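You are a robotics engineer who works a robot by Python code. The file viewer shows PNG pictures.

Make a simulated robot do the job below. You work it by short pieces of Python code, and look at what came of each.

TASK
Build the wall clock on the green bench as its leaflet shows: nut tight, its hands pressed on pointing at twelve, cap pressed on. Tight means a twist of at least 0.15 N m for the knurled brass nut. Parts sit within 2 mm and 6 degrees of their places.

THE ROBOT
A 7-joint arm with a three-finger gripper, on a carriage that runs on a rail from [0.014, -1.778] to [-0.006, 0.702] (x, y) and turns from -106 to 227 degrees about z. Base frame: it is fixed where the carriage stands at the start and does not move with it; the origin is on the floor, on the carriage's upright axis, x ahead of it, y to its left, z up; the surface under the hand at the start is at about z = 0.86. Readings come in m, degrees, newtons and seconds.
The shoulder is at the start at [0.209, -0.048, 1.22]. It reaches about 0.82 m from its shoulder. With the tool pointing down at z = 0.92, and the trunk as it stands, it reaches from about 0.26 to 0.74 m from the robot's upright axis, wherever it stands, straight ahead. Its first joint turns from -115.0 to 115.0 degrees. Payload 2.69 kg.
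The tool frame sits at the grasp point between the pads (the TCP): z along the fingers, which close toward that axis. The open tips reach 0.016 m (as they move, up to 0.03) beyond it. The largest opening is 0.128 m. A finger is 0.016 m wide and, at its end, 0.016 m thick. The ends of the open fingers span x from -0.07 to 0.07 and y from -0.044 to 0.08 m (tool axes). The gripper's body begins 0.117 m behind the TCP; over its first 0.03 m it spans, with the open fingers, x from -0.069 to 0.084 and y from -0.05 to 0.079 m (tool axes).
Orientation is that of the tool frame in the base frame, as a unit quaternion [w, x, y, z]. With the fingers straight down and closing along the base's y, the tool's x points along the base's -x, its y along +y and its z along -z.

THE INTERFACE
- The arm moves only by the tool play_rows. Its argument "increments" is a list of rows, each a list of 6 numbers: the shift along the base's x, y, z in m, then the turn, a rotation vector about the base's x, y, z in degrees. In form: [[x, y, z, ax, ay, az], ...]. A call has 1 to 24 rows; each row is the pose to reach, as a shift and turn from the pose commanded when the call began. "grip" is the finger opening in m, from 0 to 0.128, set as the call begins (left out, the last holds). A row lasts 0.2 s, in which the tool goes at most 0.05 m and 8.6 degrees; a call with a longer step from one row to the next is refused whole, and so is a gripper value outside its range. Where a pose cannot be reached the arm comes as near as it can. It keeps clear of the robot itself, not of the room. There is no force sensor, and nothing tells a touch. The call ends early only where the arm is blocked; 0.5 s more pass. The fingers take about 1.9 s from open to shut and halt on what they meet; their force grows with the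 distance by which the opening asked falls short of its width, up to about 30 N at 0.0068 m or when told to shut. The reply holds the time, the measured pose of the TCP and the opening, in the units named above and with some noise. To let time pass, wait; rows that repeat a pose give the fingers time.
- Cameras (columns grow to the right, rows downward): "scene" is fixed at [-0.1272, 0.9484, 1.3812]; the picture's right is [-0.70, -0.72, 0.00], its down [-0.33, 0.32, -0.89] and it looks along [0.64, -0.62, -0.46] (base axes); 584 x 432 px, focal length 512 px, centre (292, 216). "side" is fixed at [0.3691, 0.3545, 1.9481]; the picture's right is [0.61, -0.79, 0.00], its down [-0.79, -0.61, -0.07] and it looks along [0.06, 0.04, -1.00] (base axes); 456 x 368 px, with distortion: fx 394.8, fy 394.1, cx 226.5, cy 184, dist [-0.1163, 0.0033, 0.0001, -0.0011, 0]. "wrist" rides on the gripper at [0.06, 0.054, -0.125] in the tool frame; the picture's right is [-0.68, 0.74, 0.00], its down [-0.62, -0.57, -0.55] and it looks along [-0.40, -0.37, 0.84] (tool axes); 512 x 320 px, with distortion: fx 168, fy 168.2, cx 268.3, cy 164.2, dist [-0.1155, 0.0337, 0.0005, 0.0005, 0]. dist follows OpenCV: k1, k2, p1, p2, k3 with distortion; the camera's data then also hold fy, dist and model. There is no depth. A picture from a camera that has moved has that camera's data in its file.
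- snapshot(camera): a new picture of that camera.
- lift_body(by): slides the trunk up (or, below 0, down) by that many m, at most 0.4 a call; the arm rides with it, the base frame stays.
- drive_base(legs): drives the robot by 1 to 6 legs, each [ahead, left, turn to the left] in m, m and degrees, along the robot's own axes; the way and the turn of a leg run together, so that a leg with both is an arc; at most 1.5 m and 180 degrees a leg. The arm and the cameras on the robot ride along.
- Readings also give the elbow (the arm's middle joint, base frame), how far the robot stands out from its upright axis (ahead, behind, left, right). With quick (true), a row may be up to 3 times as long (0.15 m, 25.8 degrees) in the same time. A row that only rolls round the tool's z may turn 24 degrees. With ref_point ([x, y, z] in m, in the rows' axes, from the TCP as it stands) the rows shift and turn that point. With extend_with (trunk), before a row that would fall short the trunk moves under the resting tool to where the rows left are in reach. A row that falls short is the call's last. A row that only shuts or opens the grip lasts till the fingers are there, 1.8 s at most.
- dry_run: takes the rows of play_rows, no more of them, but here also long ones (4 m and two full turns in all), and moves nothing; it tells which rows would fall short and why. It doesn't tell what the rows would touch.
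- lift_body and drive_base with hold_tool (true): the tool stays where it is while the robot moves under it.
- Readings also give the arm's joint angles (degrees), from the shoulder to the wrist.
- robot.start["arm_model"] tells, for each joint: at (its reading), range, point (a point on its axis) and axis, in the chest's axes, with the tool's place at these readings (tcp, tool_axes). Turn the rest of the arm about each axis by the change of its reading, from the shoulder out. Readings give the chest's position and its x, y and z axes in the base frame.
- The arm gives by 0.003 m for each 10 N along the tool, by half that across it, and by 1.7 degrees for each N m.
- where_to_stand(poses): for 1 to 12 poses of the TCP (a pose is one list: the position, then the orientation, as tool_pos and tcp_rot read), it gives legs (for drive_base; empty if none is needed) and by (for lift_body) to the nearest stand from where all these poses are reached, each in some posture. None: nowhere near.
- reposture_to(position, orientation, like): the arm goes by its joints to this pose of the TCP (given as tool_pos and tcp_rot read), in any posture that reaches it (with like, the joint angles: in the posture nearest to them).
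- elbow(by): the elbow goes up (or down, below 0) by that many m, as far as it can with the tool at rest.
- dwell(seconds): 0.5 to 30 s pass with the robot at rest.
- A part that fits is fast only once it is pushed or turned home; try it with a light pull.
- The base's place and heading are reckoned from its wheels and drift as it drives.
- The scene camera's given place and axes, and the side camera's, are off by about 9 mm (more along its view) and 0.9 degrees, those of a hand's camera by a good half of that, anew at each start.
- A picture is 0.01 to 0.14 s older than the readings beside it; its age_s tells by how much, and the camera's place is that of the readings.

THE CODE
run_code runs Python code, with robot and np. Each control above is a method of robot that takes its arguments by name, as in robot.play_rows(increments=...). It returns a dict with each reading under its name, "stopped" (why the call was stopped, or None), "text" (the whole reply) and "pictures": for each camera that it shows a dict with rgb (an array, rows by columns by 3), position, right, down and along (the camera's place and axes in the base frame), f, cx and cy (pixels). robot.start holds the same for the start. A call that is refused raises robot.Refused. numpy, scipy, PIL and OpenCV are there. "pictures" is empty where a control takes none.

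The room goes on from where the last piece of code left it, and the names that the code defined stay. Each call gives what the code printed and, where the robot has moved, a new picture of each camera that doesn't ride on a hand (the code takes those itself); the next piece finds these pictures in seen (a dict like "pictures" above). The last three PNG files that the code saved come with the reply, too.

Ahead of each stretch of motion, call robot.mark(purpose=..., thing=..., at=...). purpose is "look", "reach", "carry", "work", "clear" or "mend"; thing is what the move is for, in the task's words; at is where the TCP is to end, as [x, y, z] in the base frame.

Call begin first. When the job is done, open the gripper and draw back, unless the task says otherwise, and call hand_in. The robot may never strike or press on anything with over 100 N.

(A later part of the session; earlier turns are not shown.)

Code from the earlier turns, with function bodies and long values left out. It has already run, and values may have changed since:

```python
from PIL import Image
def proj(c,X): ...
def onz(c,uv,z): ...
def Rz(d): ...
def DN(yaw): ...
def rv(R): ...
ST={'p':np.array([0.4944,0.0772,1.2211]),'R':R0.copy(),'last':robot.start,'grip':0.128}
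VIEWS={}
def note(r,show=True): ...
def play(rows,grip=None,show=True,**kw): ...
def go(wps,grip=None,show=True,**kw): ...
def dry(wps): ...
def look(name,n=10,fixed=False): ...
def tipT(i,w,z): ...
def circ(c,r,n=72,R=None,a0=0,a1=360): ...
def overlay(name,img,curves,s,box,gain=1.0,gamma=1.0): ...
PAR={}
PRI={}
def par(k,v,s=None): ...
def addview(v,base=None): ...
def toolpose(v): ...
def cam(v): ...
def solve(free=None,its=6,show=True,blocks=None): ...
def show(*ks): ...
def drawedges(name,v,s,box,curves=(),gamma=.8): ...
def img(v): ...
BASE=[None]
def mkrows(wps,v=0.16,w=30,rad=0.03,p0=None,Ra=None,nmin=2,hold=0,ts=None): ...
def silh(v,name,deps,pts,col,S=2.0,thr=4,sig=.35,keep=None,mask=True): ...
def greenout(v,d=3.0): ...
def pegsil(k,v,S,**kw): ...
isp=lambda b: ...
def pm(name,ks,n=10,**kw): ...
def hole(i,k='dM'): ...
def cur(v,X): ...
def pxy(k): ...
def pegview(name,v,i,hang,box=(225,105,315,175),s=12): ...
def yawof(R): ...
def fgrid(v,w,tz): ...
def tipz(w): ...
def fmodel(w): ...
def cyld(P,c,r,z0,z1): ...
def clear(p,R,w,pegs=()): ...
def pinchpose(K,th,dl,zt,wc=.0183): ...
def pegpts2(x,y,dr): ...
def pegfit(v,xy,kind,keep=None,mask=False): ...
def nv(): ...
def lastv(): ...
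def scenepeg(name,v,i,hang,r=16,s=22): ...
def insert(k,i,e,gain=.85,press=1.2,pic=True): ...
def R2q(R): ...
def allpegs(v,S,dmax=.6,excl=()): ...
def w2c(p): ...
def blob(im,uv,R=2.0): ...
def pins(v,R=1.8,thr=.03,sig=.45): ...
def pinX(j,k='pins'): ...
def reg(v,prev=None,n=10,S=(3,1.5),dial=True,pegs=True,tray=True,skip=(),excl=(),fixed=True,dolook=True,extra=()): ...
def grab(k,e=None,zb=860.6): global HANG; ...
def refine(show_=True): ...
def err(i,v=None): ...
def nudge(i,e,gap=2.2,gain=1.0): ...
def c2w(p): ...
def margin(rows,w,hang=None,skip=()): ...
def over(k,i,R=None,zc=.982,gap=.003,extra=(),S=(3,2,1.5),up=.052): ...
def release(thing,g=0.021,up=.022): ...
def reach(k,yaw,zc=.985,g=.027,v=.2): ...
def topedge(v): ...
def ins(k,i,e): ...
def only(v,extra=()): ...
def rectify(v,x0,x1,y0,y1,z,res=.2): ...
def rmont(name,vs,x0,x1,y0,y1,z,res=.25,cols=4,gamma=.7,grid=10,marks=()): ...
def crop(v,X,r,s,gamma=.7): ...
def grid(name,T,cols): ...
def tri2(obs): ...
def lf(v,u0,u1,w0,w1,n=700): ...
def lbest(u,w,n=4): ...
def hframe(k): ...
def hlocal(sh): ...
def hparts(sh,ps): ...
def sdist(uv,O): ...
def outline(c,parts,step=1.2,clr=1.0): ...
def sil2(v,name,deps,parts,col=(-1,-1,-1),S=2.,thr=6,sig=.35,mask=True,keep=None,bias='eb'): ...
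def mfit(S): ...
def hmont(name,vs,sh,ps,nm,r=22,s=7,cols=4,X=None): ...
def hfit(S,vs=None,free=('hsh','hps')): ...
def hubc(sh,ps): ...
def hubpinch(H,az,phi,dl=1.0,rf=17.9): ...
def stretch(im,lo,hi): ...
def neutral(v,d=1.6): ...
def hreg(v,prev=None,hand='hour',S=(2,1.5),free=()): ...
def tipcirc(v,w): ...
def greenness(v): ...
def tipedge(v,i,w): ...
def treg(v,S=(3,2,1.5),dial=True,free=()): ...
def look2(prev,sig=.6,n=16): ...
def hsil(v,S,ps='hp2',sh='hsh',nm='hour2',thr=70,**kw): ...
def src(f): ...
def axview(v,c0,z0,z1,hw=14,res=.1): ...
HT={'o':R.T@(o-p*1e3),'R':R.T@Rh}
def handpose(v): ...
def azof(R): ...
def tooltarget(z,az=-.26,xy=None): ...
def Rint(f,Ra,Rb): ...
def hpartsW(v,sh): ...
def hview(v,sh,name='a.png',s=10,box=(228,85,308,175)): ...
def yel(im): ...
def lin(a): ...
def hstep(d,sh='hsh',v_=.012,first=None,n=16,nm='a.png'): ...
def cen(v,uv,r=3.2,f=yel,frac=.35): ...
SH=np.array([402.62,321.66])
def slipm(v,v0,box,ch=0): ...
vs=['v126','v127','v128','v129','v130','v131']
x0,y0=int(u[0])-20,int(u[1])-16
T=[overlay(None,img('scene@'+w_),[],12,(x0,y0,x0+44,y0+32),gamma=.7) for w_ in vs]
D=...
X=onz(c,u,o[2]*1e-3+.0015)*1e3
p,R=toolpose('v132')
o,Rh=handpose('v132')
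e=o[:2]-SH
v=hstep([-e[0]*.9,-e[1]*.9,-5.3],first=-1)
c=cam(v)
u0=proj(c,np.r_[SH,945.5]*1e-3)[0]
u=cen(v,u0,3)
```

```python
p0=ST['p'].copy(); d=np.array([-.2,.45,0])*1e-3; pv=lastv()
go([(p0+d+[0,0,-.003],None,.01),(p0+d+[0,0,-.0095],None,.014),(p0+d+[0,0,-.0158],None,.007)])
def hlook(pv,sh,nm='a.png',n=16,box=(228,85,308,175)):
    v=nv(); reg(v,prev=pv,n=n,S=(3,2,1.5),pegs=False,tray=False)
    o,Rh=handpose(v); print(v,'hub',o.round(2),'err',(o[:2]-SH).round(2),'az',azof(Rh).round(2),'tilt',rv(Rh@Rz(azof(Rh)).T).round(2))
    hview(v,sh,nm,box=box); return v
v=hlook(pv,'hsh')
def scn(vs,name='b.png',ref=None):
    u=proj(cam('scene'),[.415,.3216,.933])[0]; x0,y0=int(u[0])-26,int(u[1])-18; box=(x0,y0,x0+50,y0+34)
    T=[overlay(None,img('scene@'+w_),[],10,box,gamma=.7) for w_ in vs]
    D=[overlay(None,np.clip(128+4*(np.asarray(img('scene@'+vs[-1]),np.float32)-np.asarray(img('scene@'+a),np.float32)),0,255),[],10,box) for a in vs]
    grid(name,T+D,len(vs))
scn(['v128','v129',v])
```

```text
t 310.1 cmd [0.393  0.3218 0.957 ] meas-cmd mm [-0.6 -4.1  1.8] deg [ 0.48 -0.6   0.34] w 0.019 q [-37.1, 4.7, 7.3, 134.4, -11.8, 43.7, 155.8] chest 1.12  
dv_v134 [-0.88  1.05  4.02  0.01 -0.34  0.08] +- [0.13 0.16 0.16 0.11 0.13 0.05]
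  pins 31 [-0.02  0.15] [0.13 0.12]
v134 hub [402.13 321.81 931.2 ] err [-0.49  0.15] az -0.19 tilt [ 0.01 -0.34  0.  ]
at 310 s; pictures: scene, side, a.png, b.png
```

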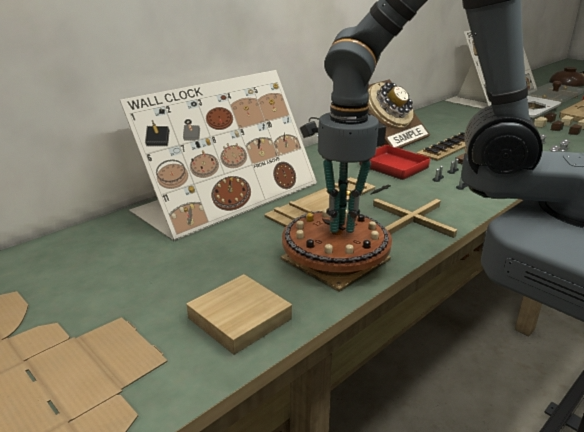

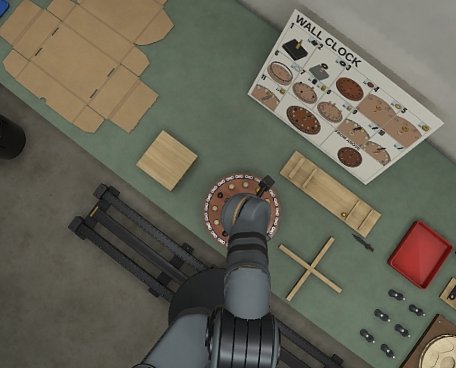

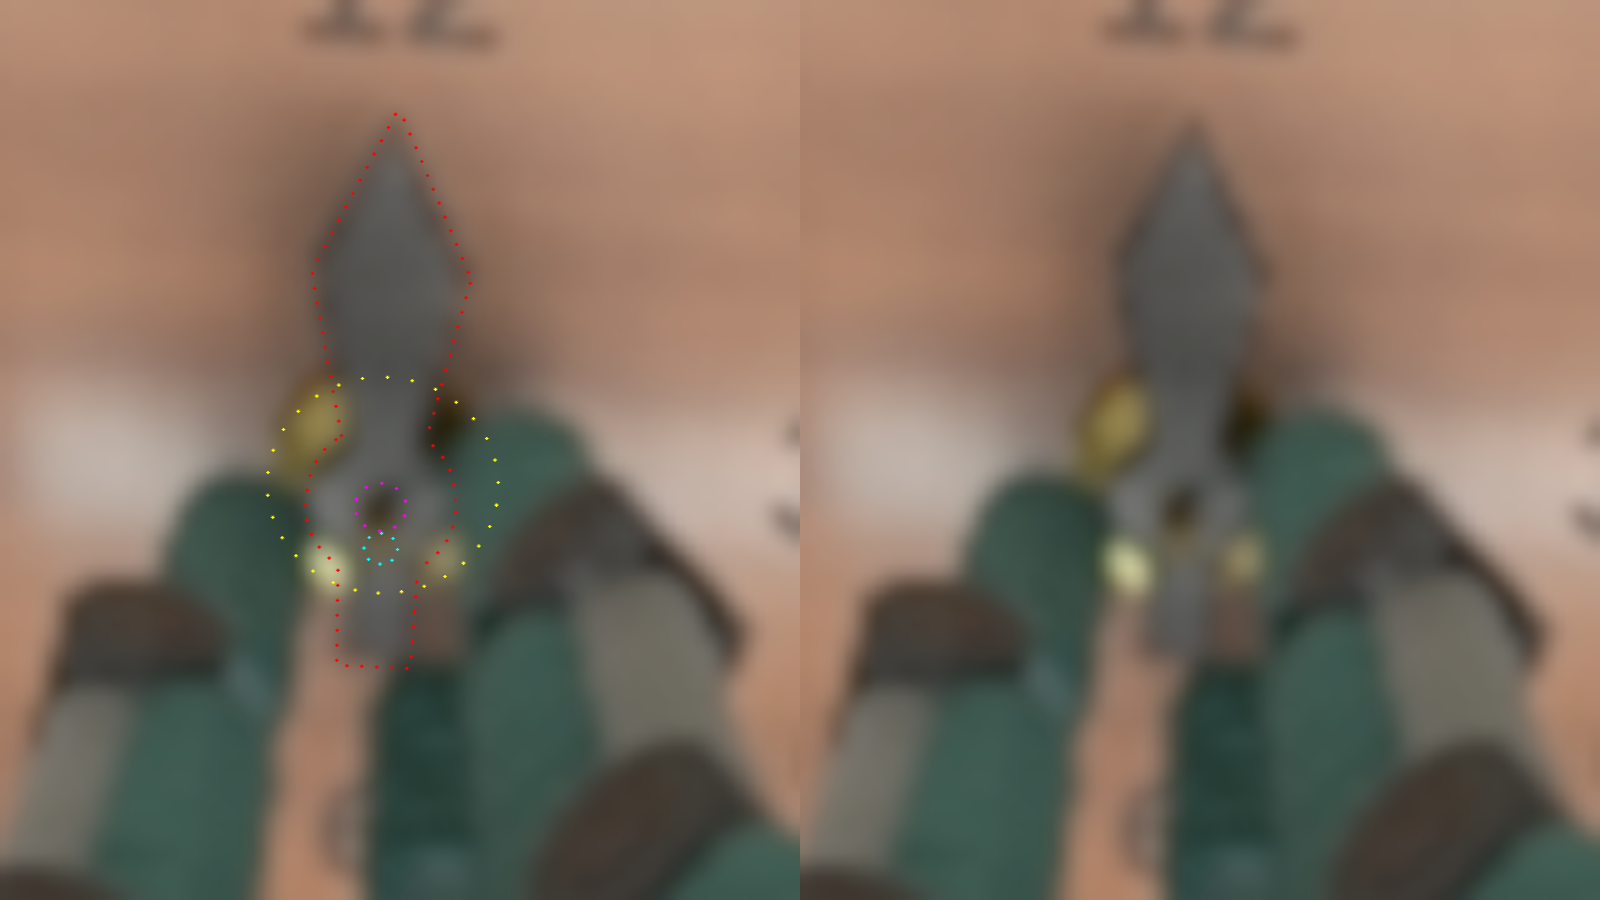

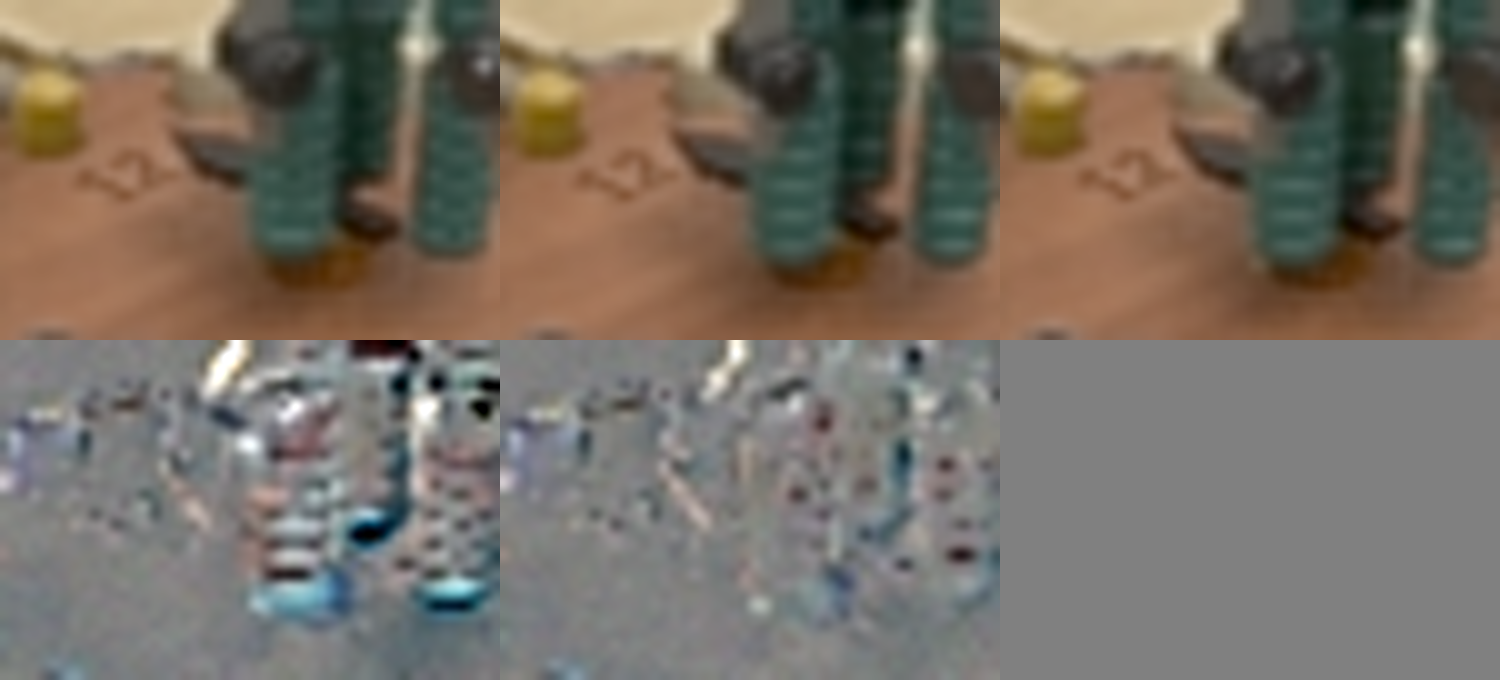

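```python
v=hstep([-.15,.05,5.2],v_=.007)
print('true rise',round(handpose(v)[0][2]-handpose('v134')[0][2],2))
scn(['v130','v134',v])
```

```text
t 311.2 cmd [0.3929 0.3218 0.9622] meas-cmd mm [-0.4 -4.  -3.5] deg [ 0.35 -0.28  0.44] w 0.019 q [-37.1, 4.7, 7.2, 134.3, -11.9, 44.2, 155.6] chest 1.1196  
dv_v135 [-0.65  0.97 -1.08  0.01 -0.04  0.15] +- [0.13 0.16 0.17 0.11 0.13 0.05]
  pins 30 [-0.    0.05] [0.17 0.14]
v135 hub [402.06 321.79 931.25] err [-0.56  0.13] az -0.11 tilt [ 0.01 -0.04  0.  ]
true rise 0.05
at 311 s; pictures: scene, side, a.png, b.png
```

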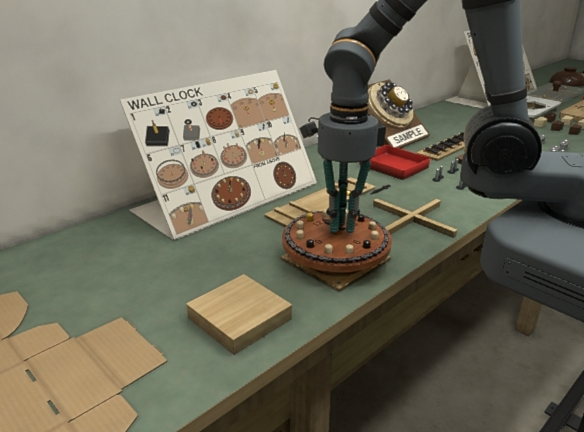

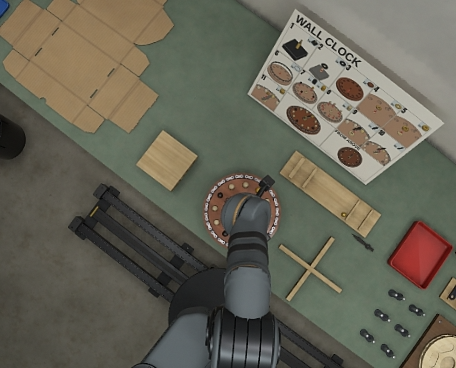

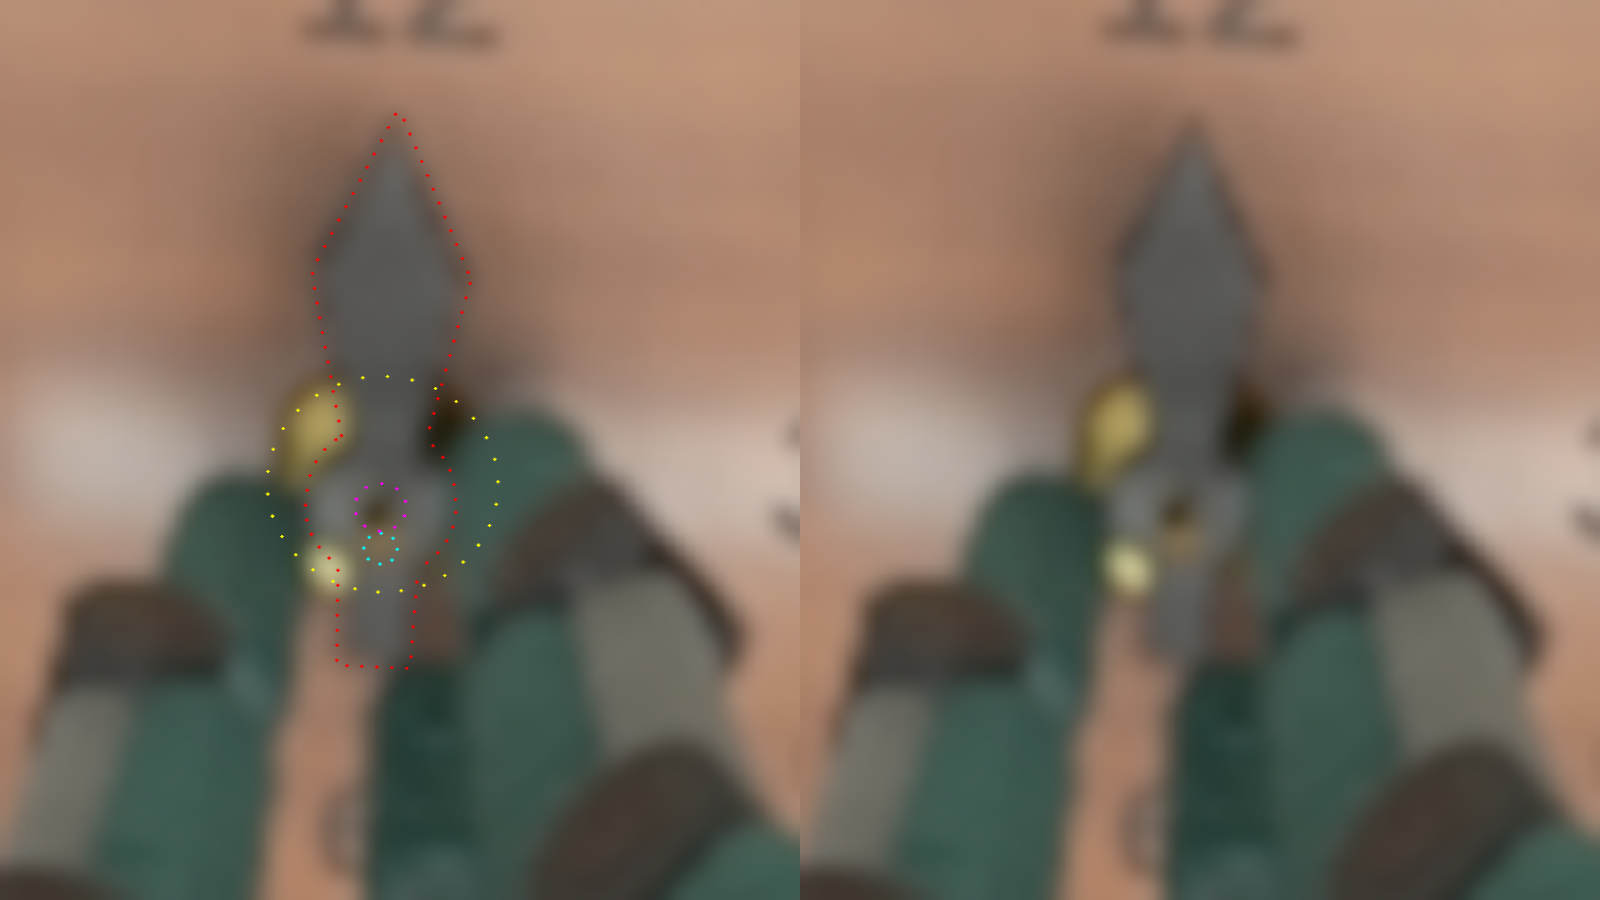

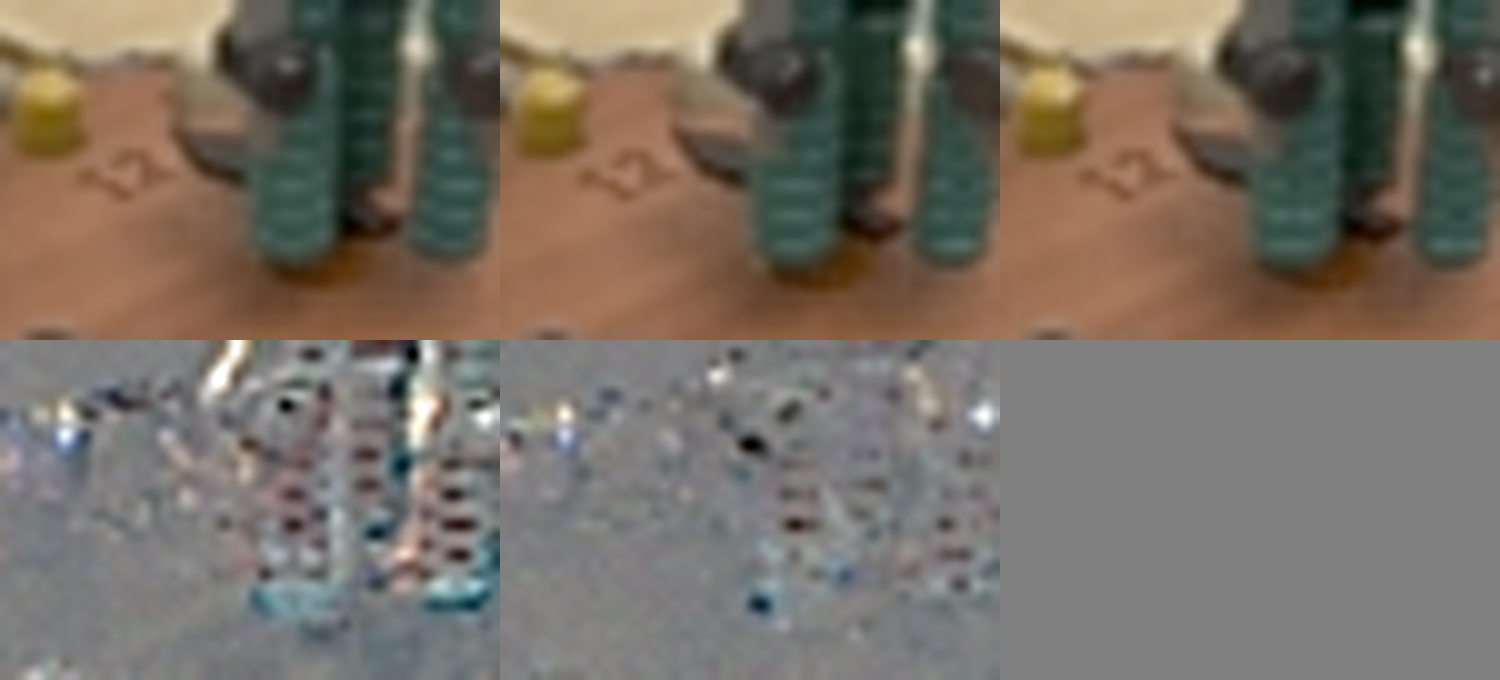

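```python
pv=lastv(); r=robot.dwell(seconds=1.5); note(r,True)
v=hlook(pv,'hsh'); print('true rise',round(handpose(v)[0][2]-handpose('v134')[0][2],2))
scn(['v134','v135',v])
```

```text
t 312.7 cmd [0.3929 0.3218 0.9622] meas-cmd mm [-0.4 -4.  -3.5] deg [ 0.35 -0.28  0.44] w 0.019 q [-37.0, 4.7, 7.3, 134.3, -11.8, 44.1, 155.6] chest 1.1198  
dv_v136 [-0.73  0.97 -1.27 -0.03 -0.11  0.19] +- [0.13 0.16 0.16 0.11 0.13 0.05]
  pins 31 [-0.01  0.05] [0.15 0.15]
v136 hub [402.01 321.78 931.07] err [-0.61  0.12] az -0.07 tilt [-0.03 -0.11 -0.  ]
true rise -0.13
at 313 s; pictures: scene, side, a.png, b.png
```

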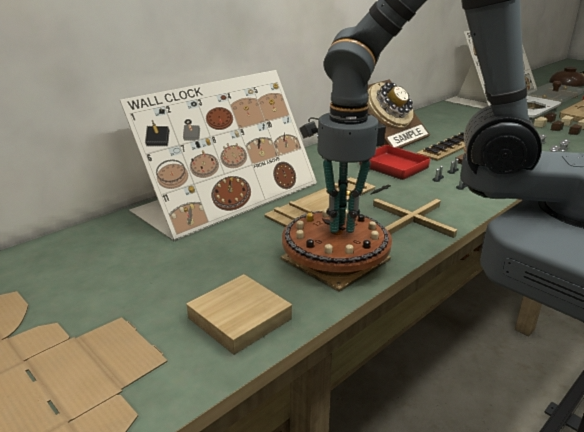

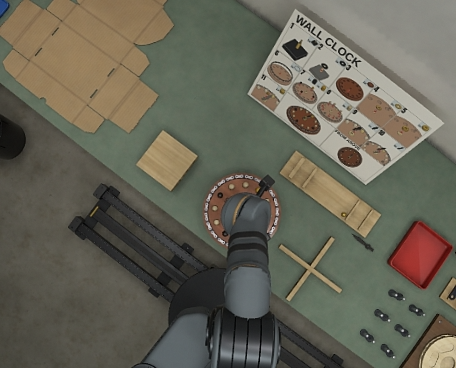

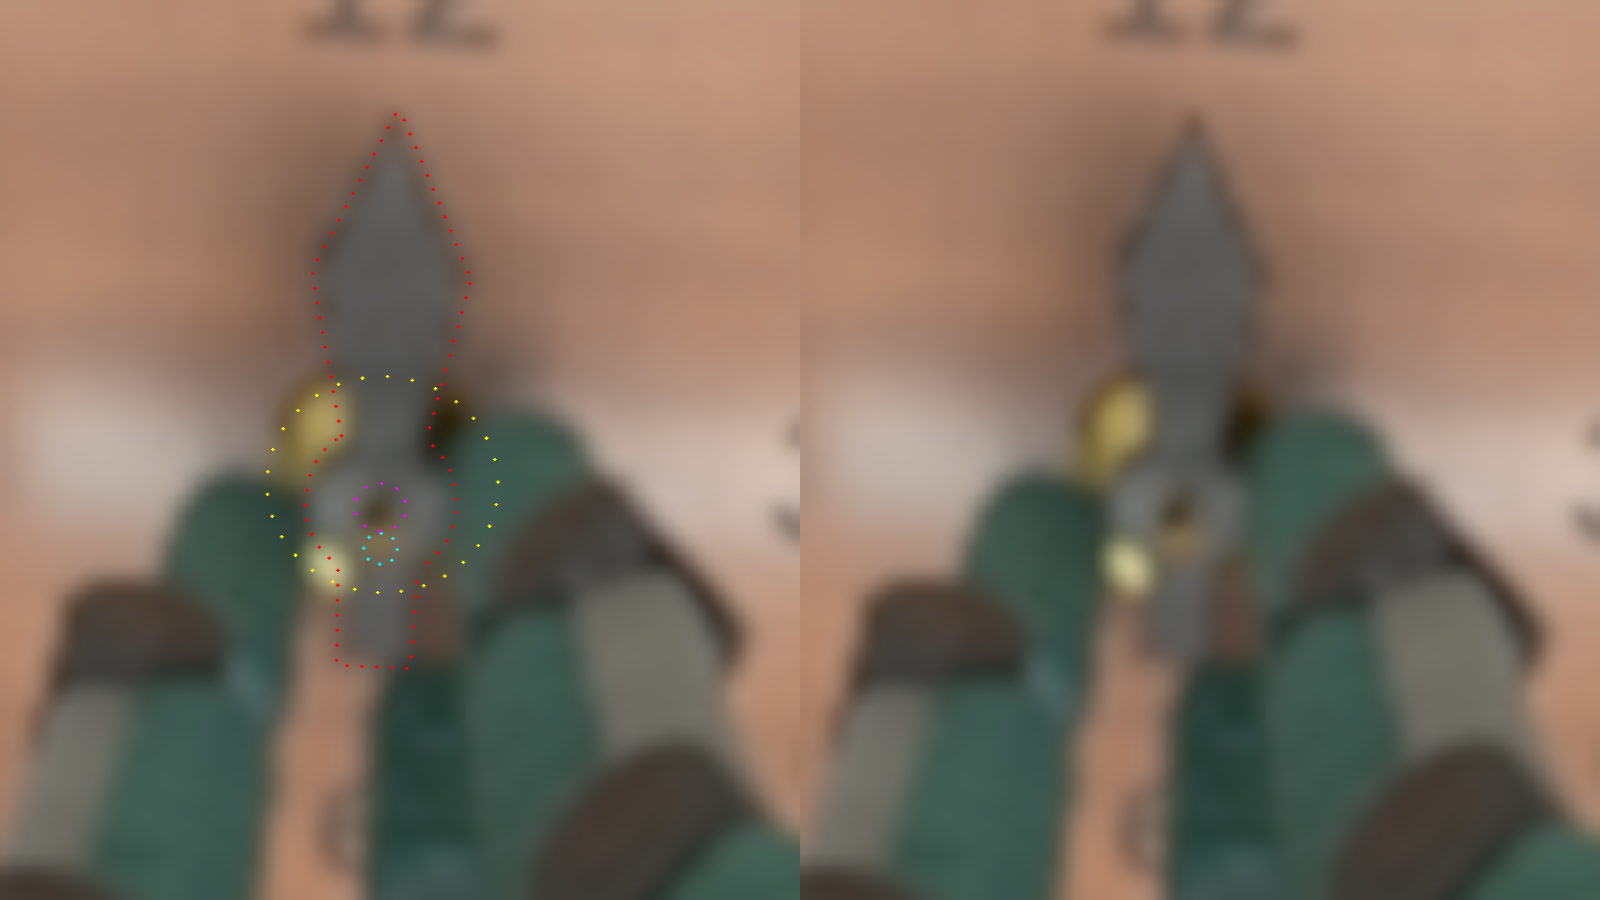

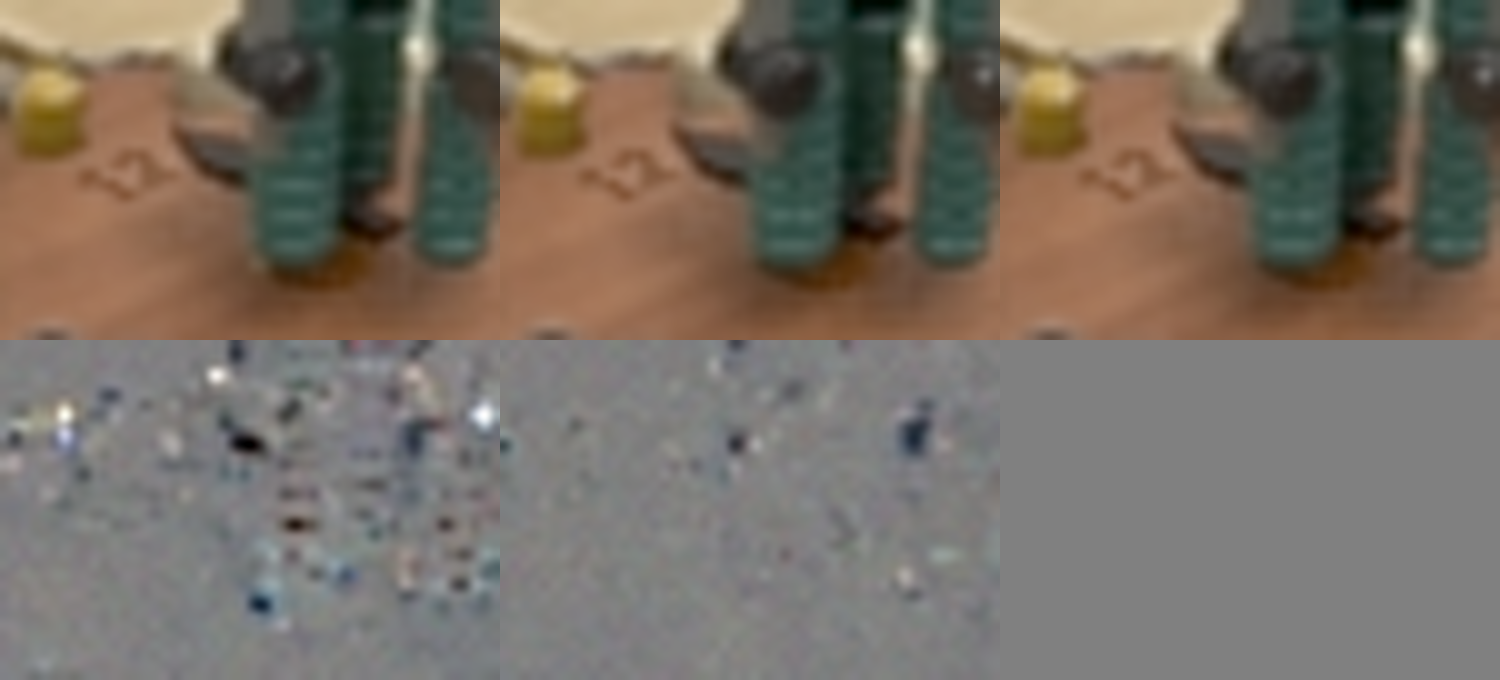

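```python
p0=ST['p'].copy(); robot.mark(purpose='clear',thing='hour hand',at=[float(x) for x in p0+[0,0,.026]])
pv=lastv(); pn=p0+[-.0003,0,-.0013]
play([(pn,ST['R'])]*3+mkrows([(pn+[0,0,.027],None,.07)],p0=pn),grip=.027)
v=nv(); reg(v,prev='v132',n=16,S=(3,2,1.5),pegs=False,tray=False)
par('hpD',[SH[0],SH[1],932.6,-.15,0,0],[.3,.3,2,3,1,1])
for S in (2,1.5):
    sil2(v,'hourD',['hsh','hpD'],lambda:hparts('hsh','hpD'),col=(-1,-.8,-.4),S=S,thr=6,sig=.3,mask=True)
    solve(free=['hpD'],blocks=lambda k:k==('e',v,'hourD'),show=False)
show('hpD'); c=cam(v)
A=overlay(None,img(v),[outline(c,hparts('hsh','hpD'),1.5,0)[0],proj(c,circ(np.r_[SH,930.4]*1e-3,.01192,30)),proj(c,circ(np.r_[SH,945.5]*1e-3,.0016,8))],10,(228,72,308,152),gamma=.7)
Image.fromarray(np.hstack([A,overlay(None,img(v),[],10,(228,72,308,152),gamma=.7)])).save('a.png'); scn(['v126','v136',v])
```

```text
t 314.4 cmd [0.3926 0.3218 0.9879] meas-cmd mm [ 0.1 -4.6 -0.7] deg [ 0.3  -0.18 -0.07] w 0.0273 q [-36.9, 4.3, 3.4, 131.0, -14.2, 52.6, 153.8] chest 1.1198  
dv_v137 [-0.8   1.04 -0.12  0.06 -0.   -0.21] +- [0.2  0.23 0.21 0.13 0.14 0.06]
  pins 27 [-0.    0.06] [0.1  0.12]
hpD [403.01 321.68 933.64   0.72  -0.56   0.01] +- [0.24 0.11 0.79 0.32 0.92 0.98]
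at 314 s; pictures: scene, side, a.png, b.png
```

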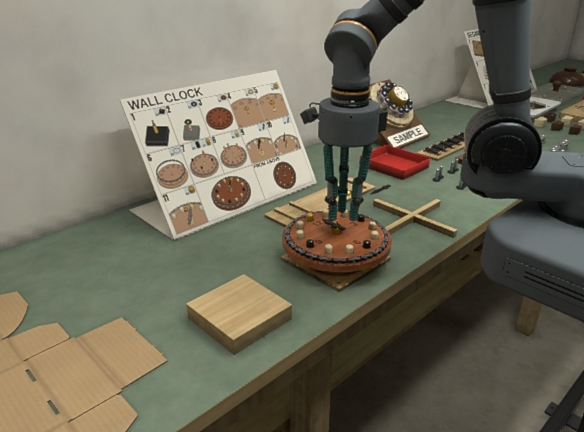

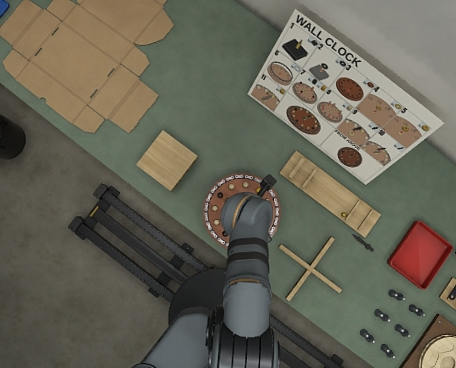

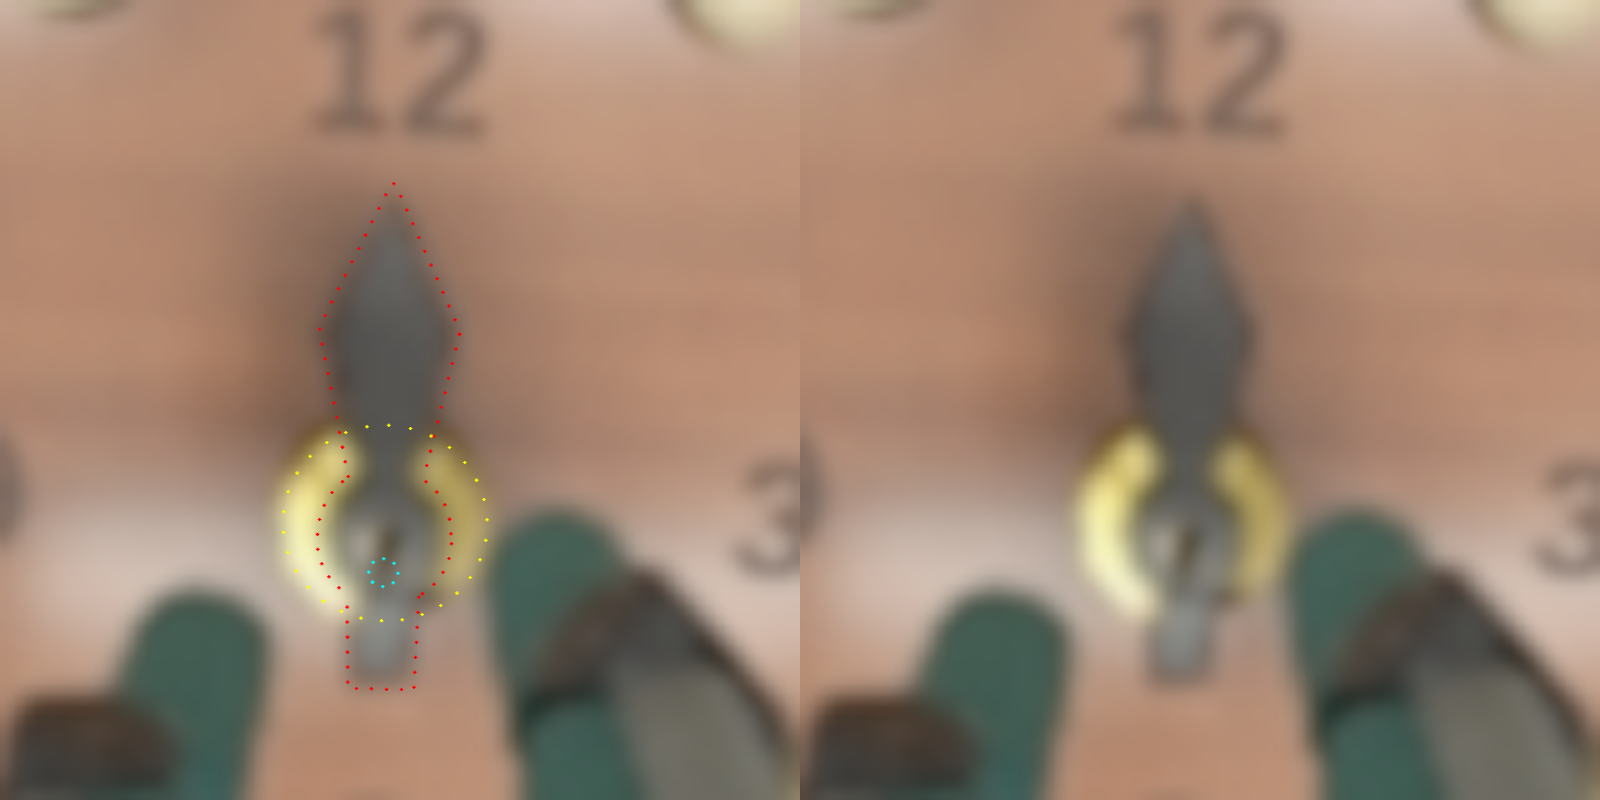

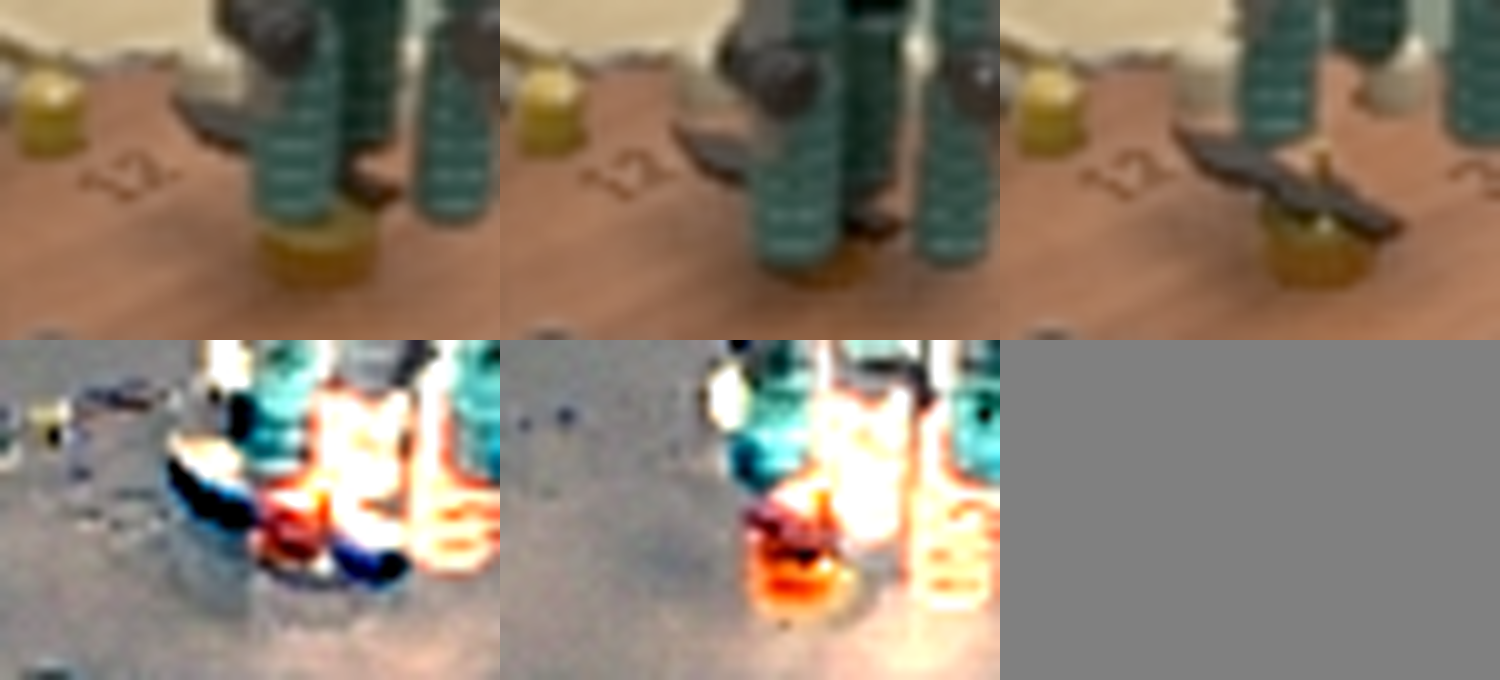

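```python
for w_ in ('v119','v120','v121','v122','v123'):
    V=VIEWS[w_]; print(w_,V['cmd'][0].round(4),round(yawof(V['cmd'][1]),1),rv(V['cmd'][1]@DN(yawof(V['cmd'][1])).T).round(2),'meas-cmd',((V['meas'][0]-V['cmd'][0])*1e3).round(1),'dv',PAR['dv_'+w_].round(2),(toolpose(w_)[0]*1e3).round(2),V['width'])
H=hubc('msh','mps'); az=PAR['mps'][3]; ctr,yw=hubpinch(H,az,15,.3); print(H.round(2),ctr.round(2),yw)
Rm=DN(yw); tM=w2c([ctr[0]*1e-3+.001,ctr[1]*1e-3+.0005,.8603+.0295+.010]); print(tM.round(4))
p0=ST['p']; Ra=ST['R']
def mid(f,z,pa,pb): return np.r_[(pa+(pb-pa)*f)[:2],z]
wps=[(mid(.04,.998,p0,tM),Rint(.04,Ra,Rm),.12),(mid(.35,.995,p0,tM),Rint(.38,Ra,Rm),.2),(mid(1,.935,p0,tM),Rm,.2),(tM,None,.06)]
rows=mkrows(wps,w=38); m=margin(rows,.027); print(len(rows),m[1::2])
print(dry([(r[0],r[1]) for r in rows[::2]]+[rows[-1]]))
rmont('a.png',['side@v137','v123'],440,660,-160,60,860.5,res=.35,cols=2,marks=[np.vstack([circ(np.r_[ctr,860.5]+Rm@tipT(i,.027,0)*1e3,8,16) for i in range(3)])])
```

```text
v119 [0.5971 0.1326 0.9022] -38.4 [0. 0. 0.] meas-cmd [ 0.8 -3.2 -1.3] dv [-1.43 -0.23  1.41  0.02  0.13  0.14] [597.16 130.18 901.49] 0.0198
v120 [0.5971 0.1326 0.9022] -38.4 [0. 0. 0.] meas-cmd [ 0.8 -3.2 -1.3] dv [-1.3  -0.31  1.2   0.04  0.14  0.21] [597.29 130.1  901.28] 0.0279
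v121 [0.5958 0.1332 0.898 ] -38.4 [0. 0. 0.] meas-cmd [ 0.8 -4.3  0.6] dv [-0.91 -0.02  1.93  0.06  0.15  0.23] [596.35 131.06 897.84] 0.0251
v122 [0.5958 0.1332 0.898 ] -38.4 [0. 0. 0.] meas-cmd [ 0.9 -3.  -0.8] dv [-1.17 -0.14  1.4   0.04  0.16  0.22] [596.08 130.93 897.3 ] 0.019
v123 [0.5958 0.1332 0.91  ] -38.4 [0. 0. 0.] meas-cmd [-0.5 -2.  -1.7] dv [-1.7   0.02  0.4   0.06  0.17  0.2 ] [595.53 131.03 908.31] 0.019
[541.   -20.37 861.09] [543.29 -29.33] -45.66347283550033
[ 0.5419 -0.0265  0.9031]
17 [(13.3, 'shaft'), (17.4, 'shaft'), (27.4, 'shaft'), (31.8, 'h2'), (31.3, 'h2'), (41.5, 'dial'), (55.1, 'dial'), (79.4, 'dial'), (72.6, 'tray'), (59.6, 'tray'), (47.7, 'tray'), (37.8, 'tray'), (29.0, 'tray'), (20.0, 'tray'), (10.8, 'tray'), (8.1, 'tray'), (8.1, 'tray')]
every row is in reach
at 314 s; pictures: scene, side, a.png
```

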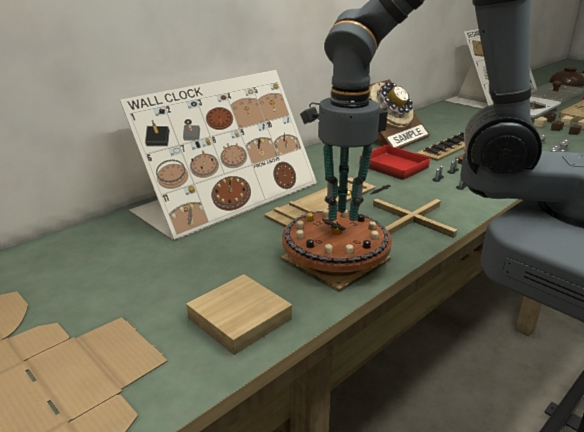

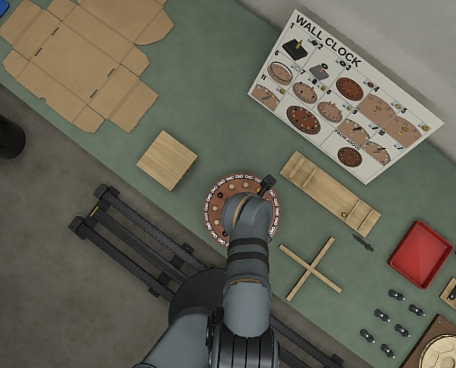

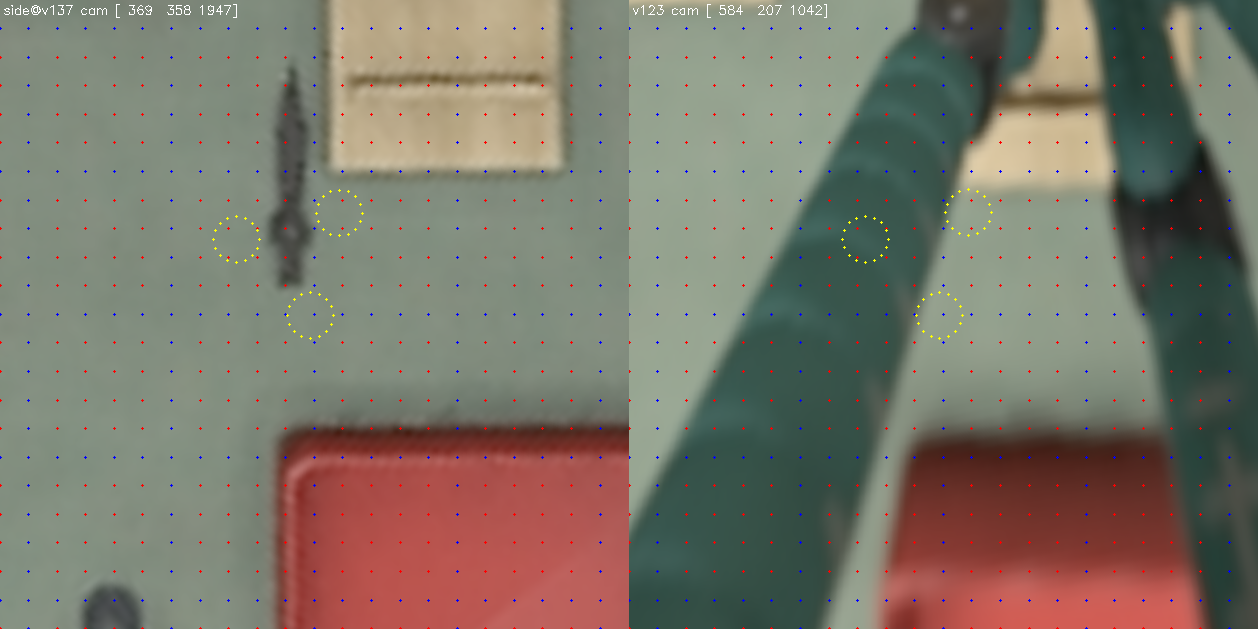

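```python
robot.mark(purpose='reach',thing='minute hand',at=[float(tM[0]),float(tM[1]),.892])
play(rows)
v=nv(); look(v,16,fixed=True); addview(v,BASE[0]); PRI['dv_'+v]=(np.array([-1.3,-.5,1.2,0,.1,.2]),np.array([1.2,1.2,1.,.2,.2,.2])); PAR['dv_'+v]=PRI['dv_'+v][0].copy()
p,R=treg(v,S=(3,2,1.5)); print((p*1e3).round(2),yawof(R)); print('tool centre minus plan',(p[:2]*1e3+R[:2,2]*29-ctr).round(2))
c=cam(v); A=overlay(None,img(v),[outline(c,hparts('msh','mps'),1.5,0)[0],tipcirc(v,.027)],8,(218,60,318,175),gamma=.7)
Image.fromarray(np.hstack([A,overlay(None,img(v),[],8,(218,60,318,175),gamma=.7)])).save('a.png'); drawedges('b.png',v,2.5,(0,0,512,320))
```

```text
t 318.3 cmd [ 0.5419 -0.0265  0.9031] meas-cmd mm [ 1.2 -5.2 -1.6] deg [0.24 0.27 0.38] w 0.0273 q [18.8, -6.4, 30.8, 112.7, -10.8, 42.7, 21.6] chest 1.1198  
dv_v138 [-2.58 -1.49  1.3  -0.16  0.24  0.25] +- [0.15 0.2  0.38 0.17 0.17 0.08]
[541.51 -30.44 901.39] -45.15266948463035
tool centre minus plan [-1.84 -1.05]
at 318 s; pictures: scene, side, a.png, b.png
```

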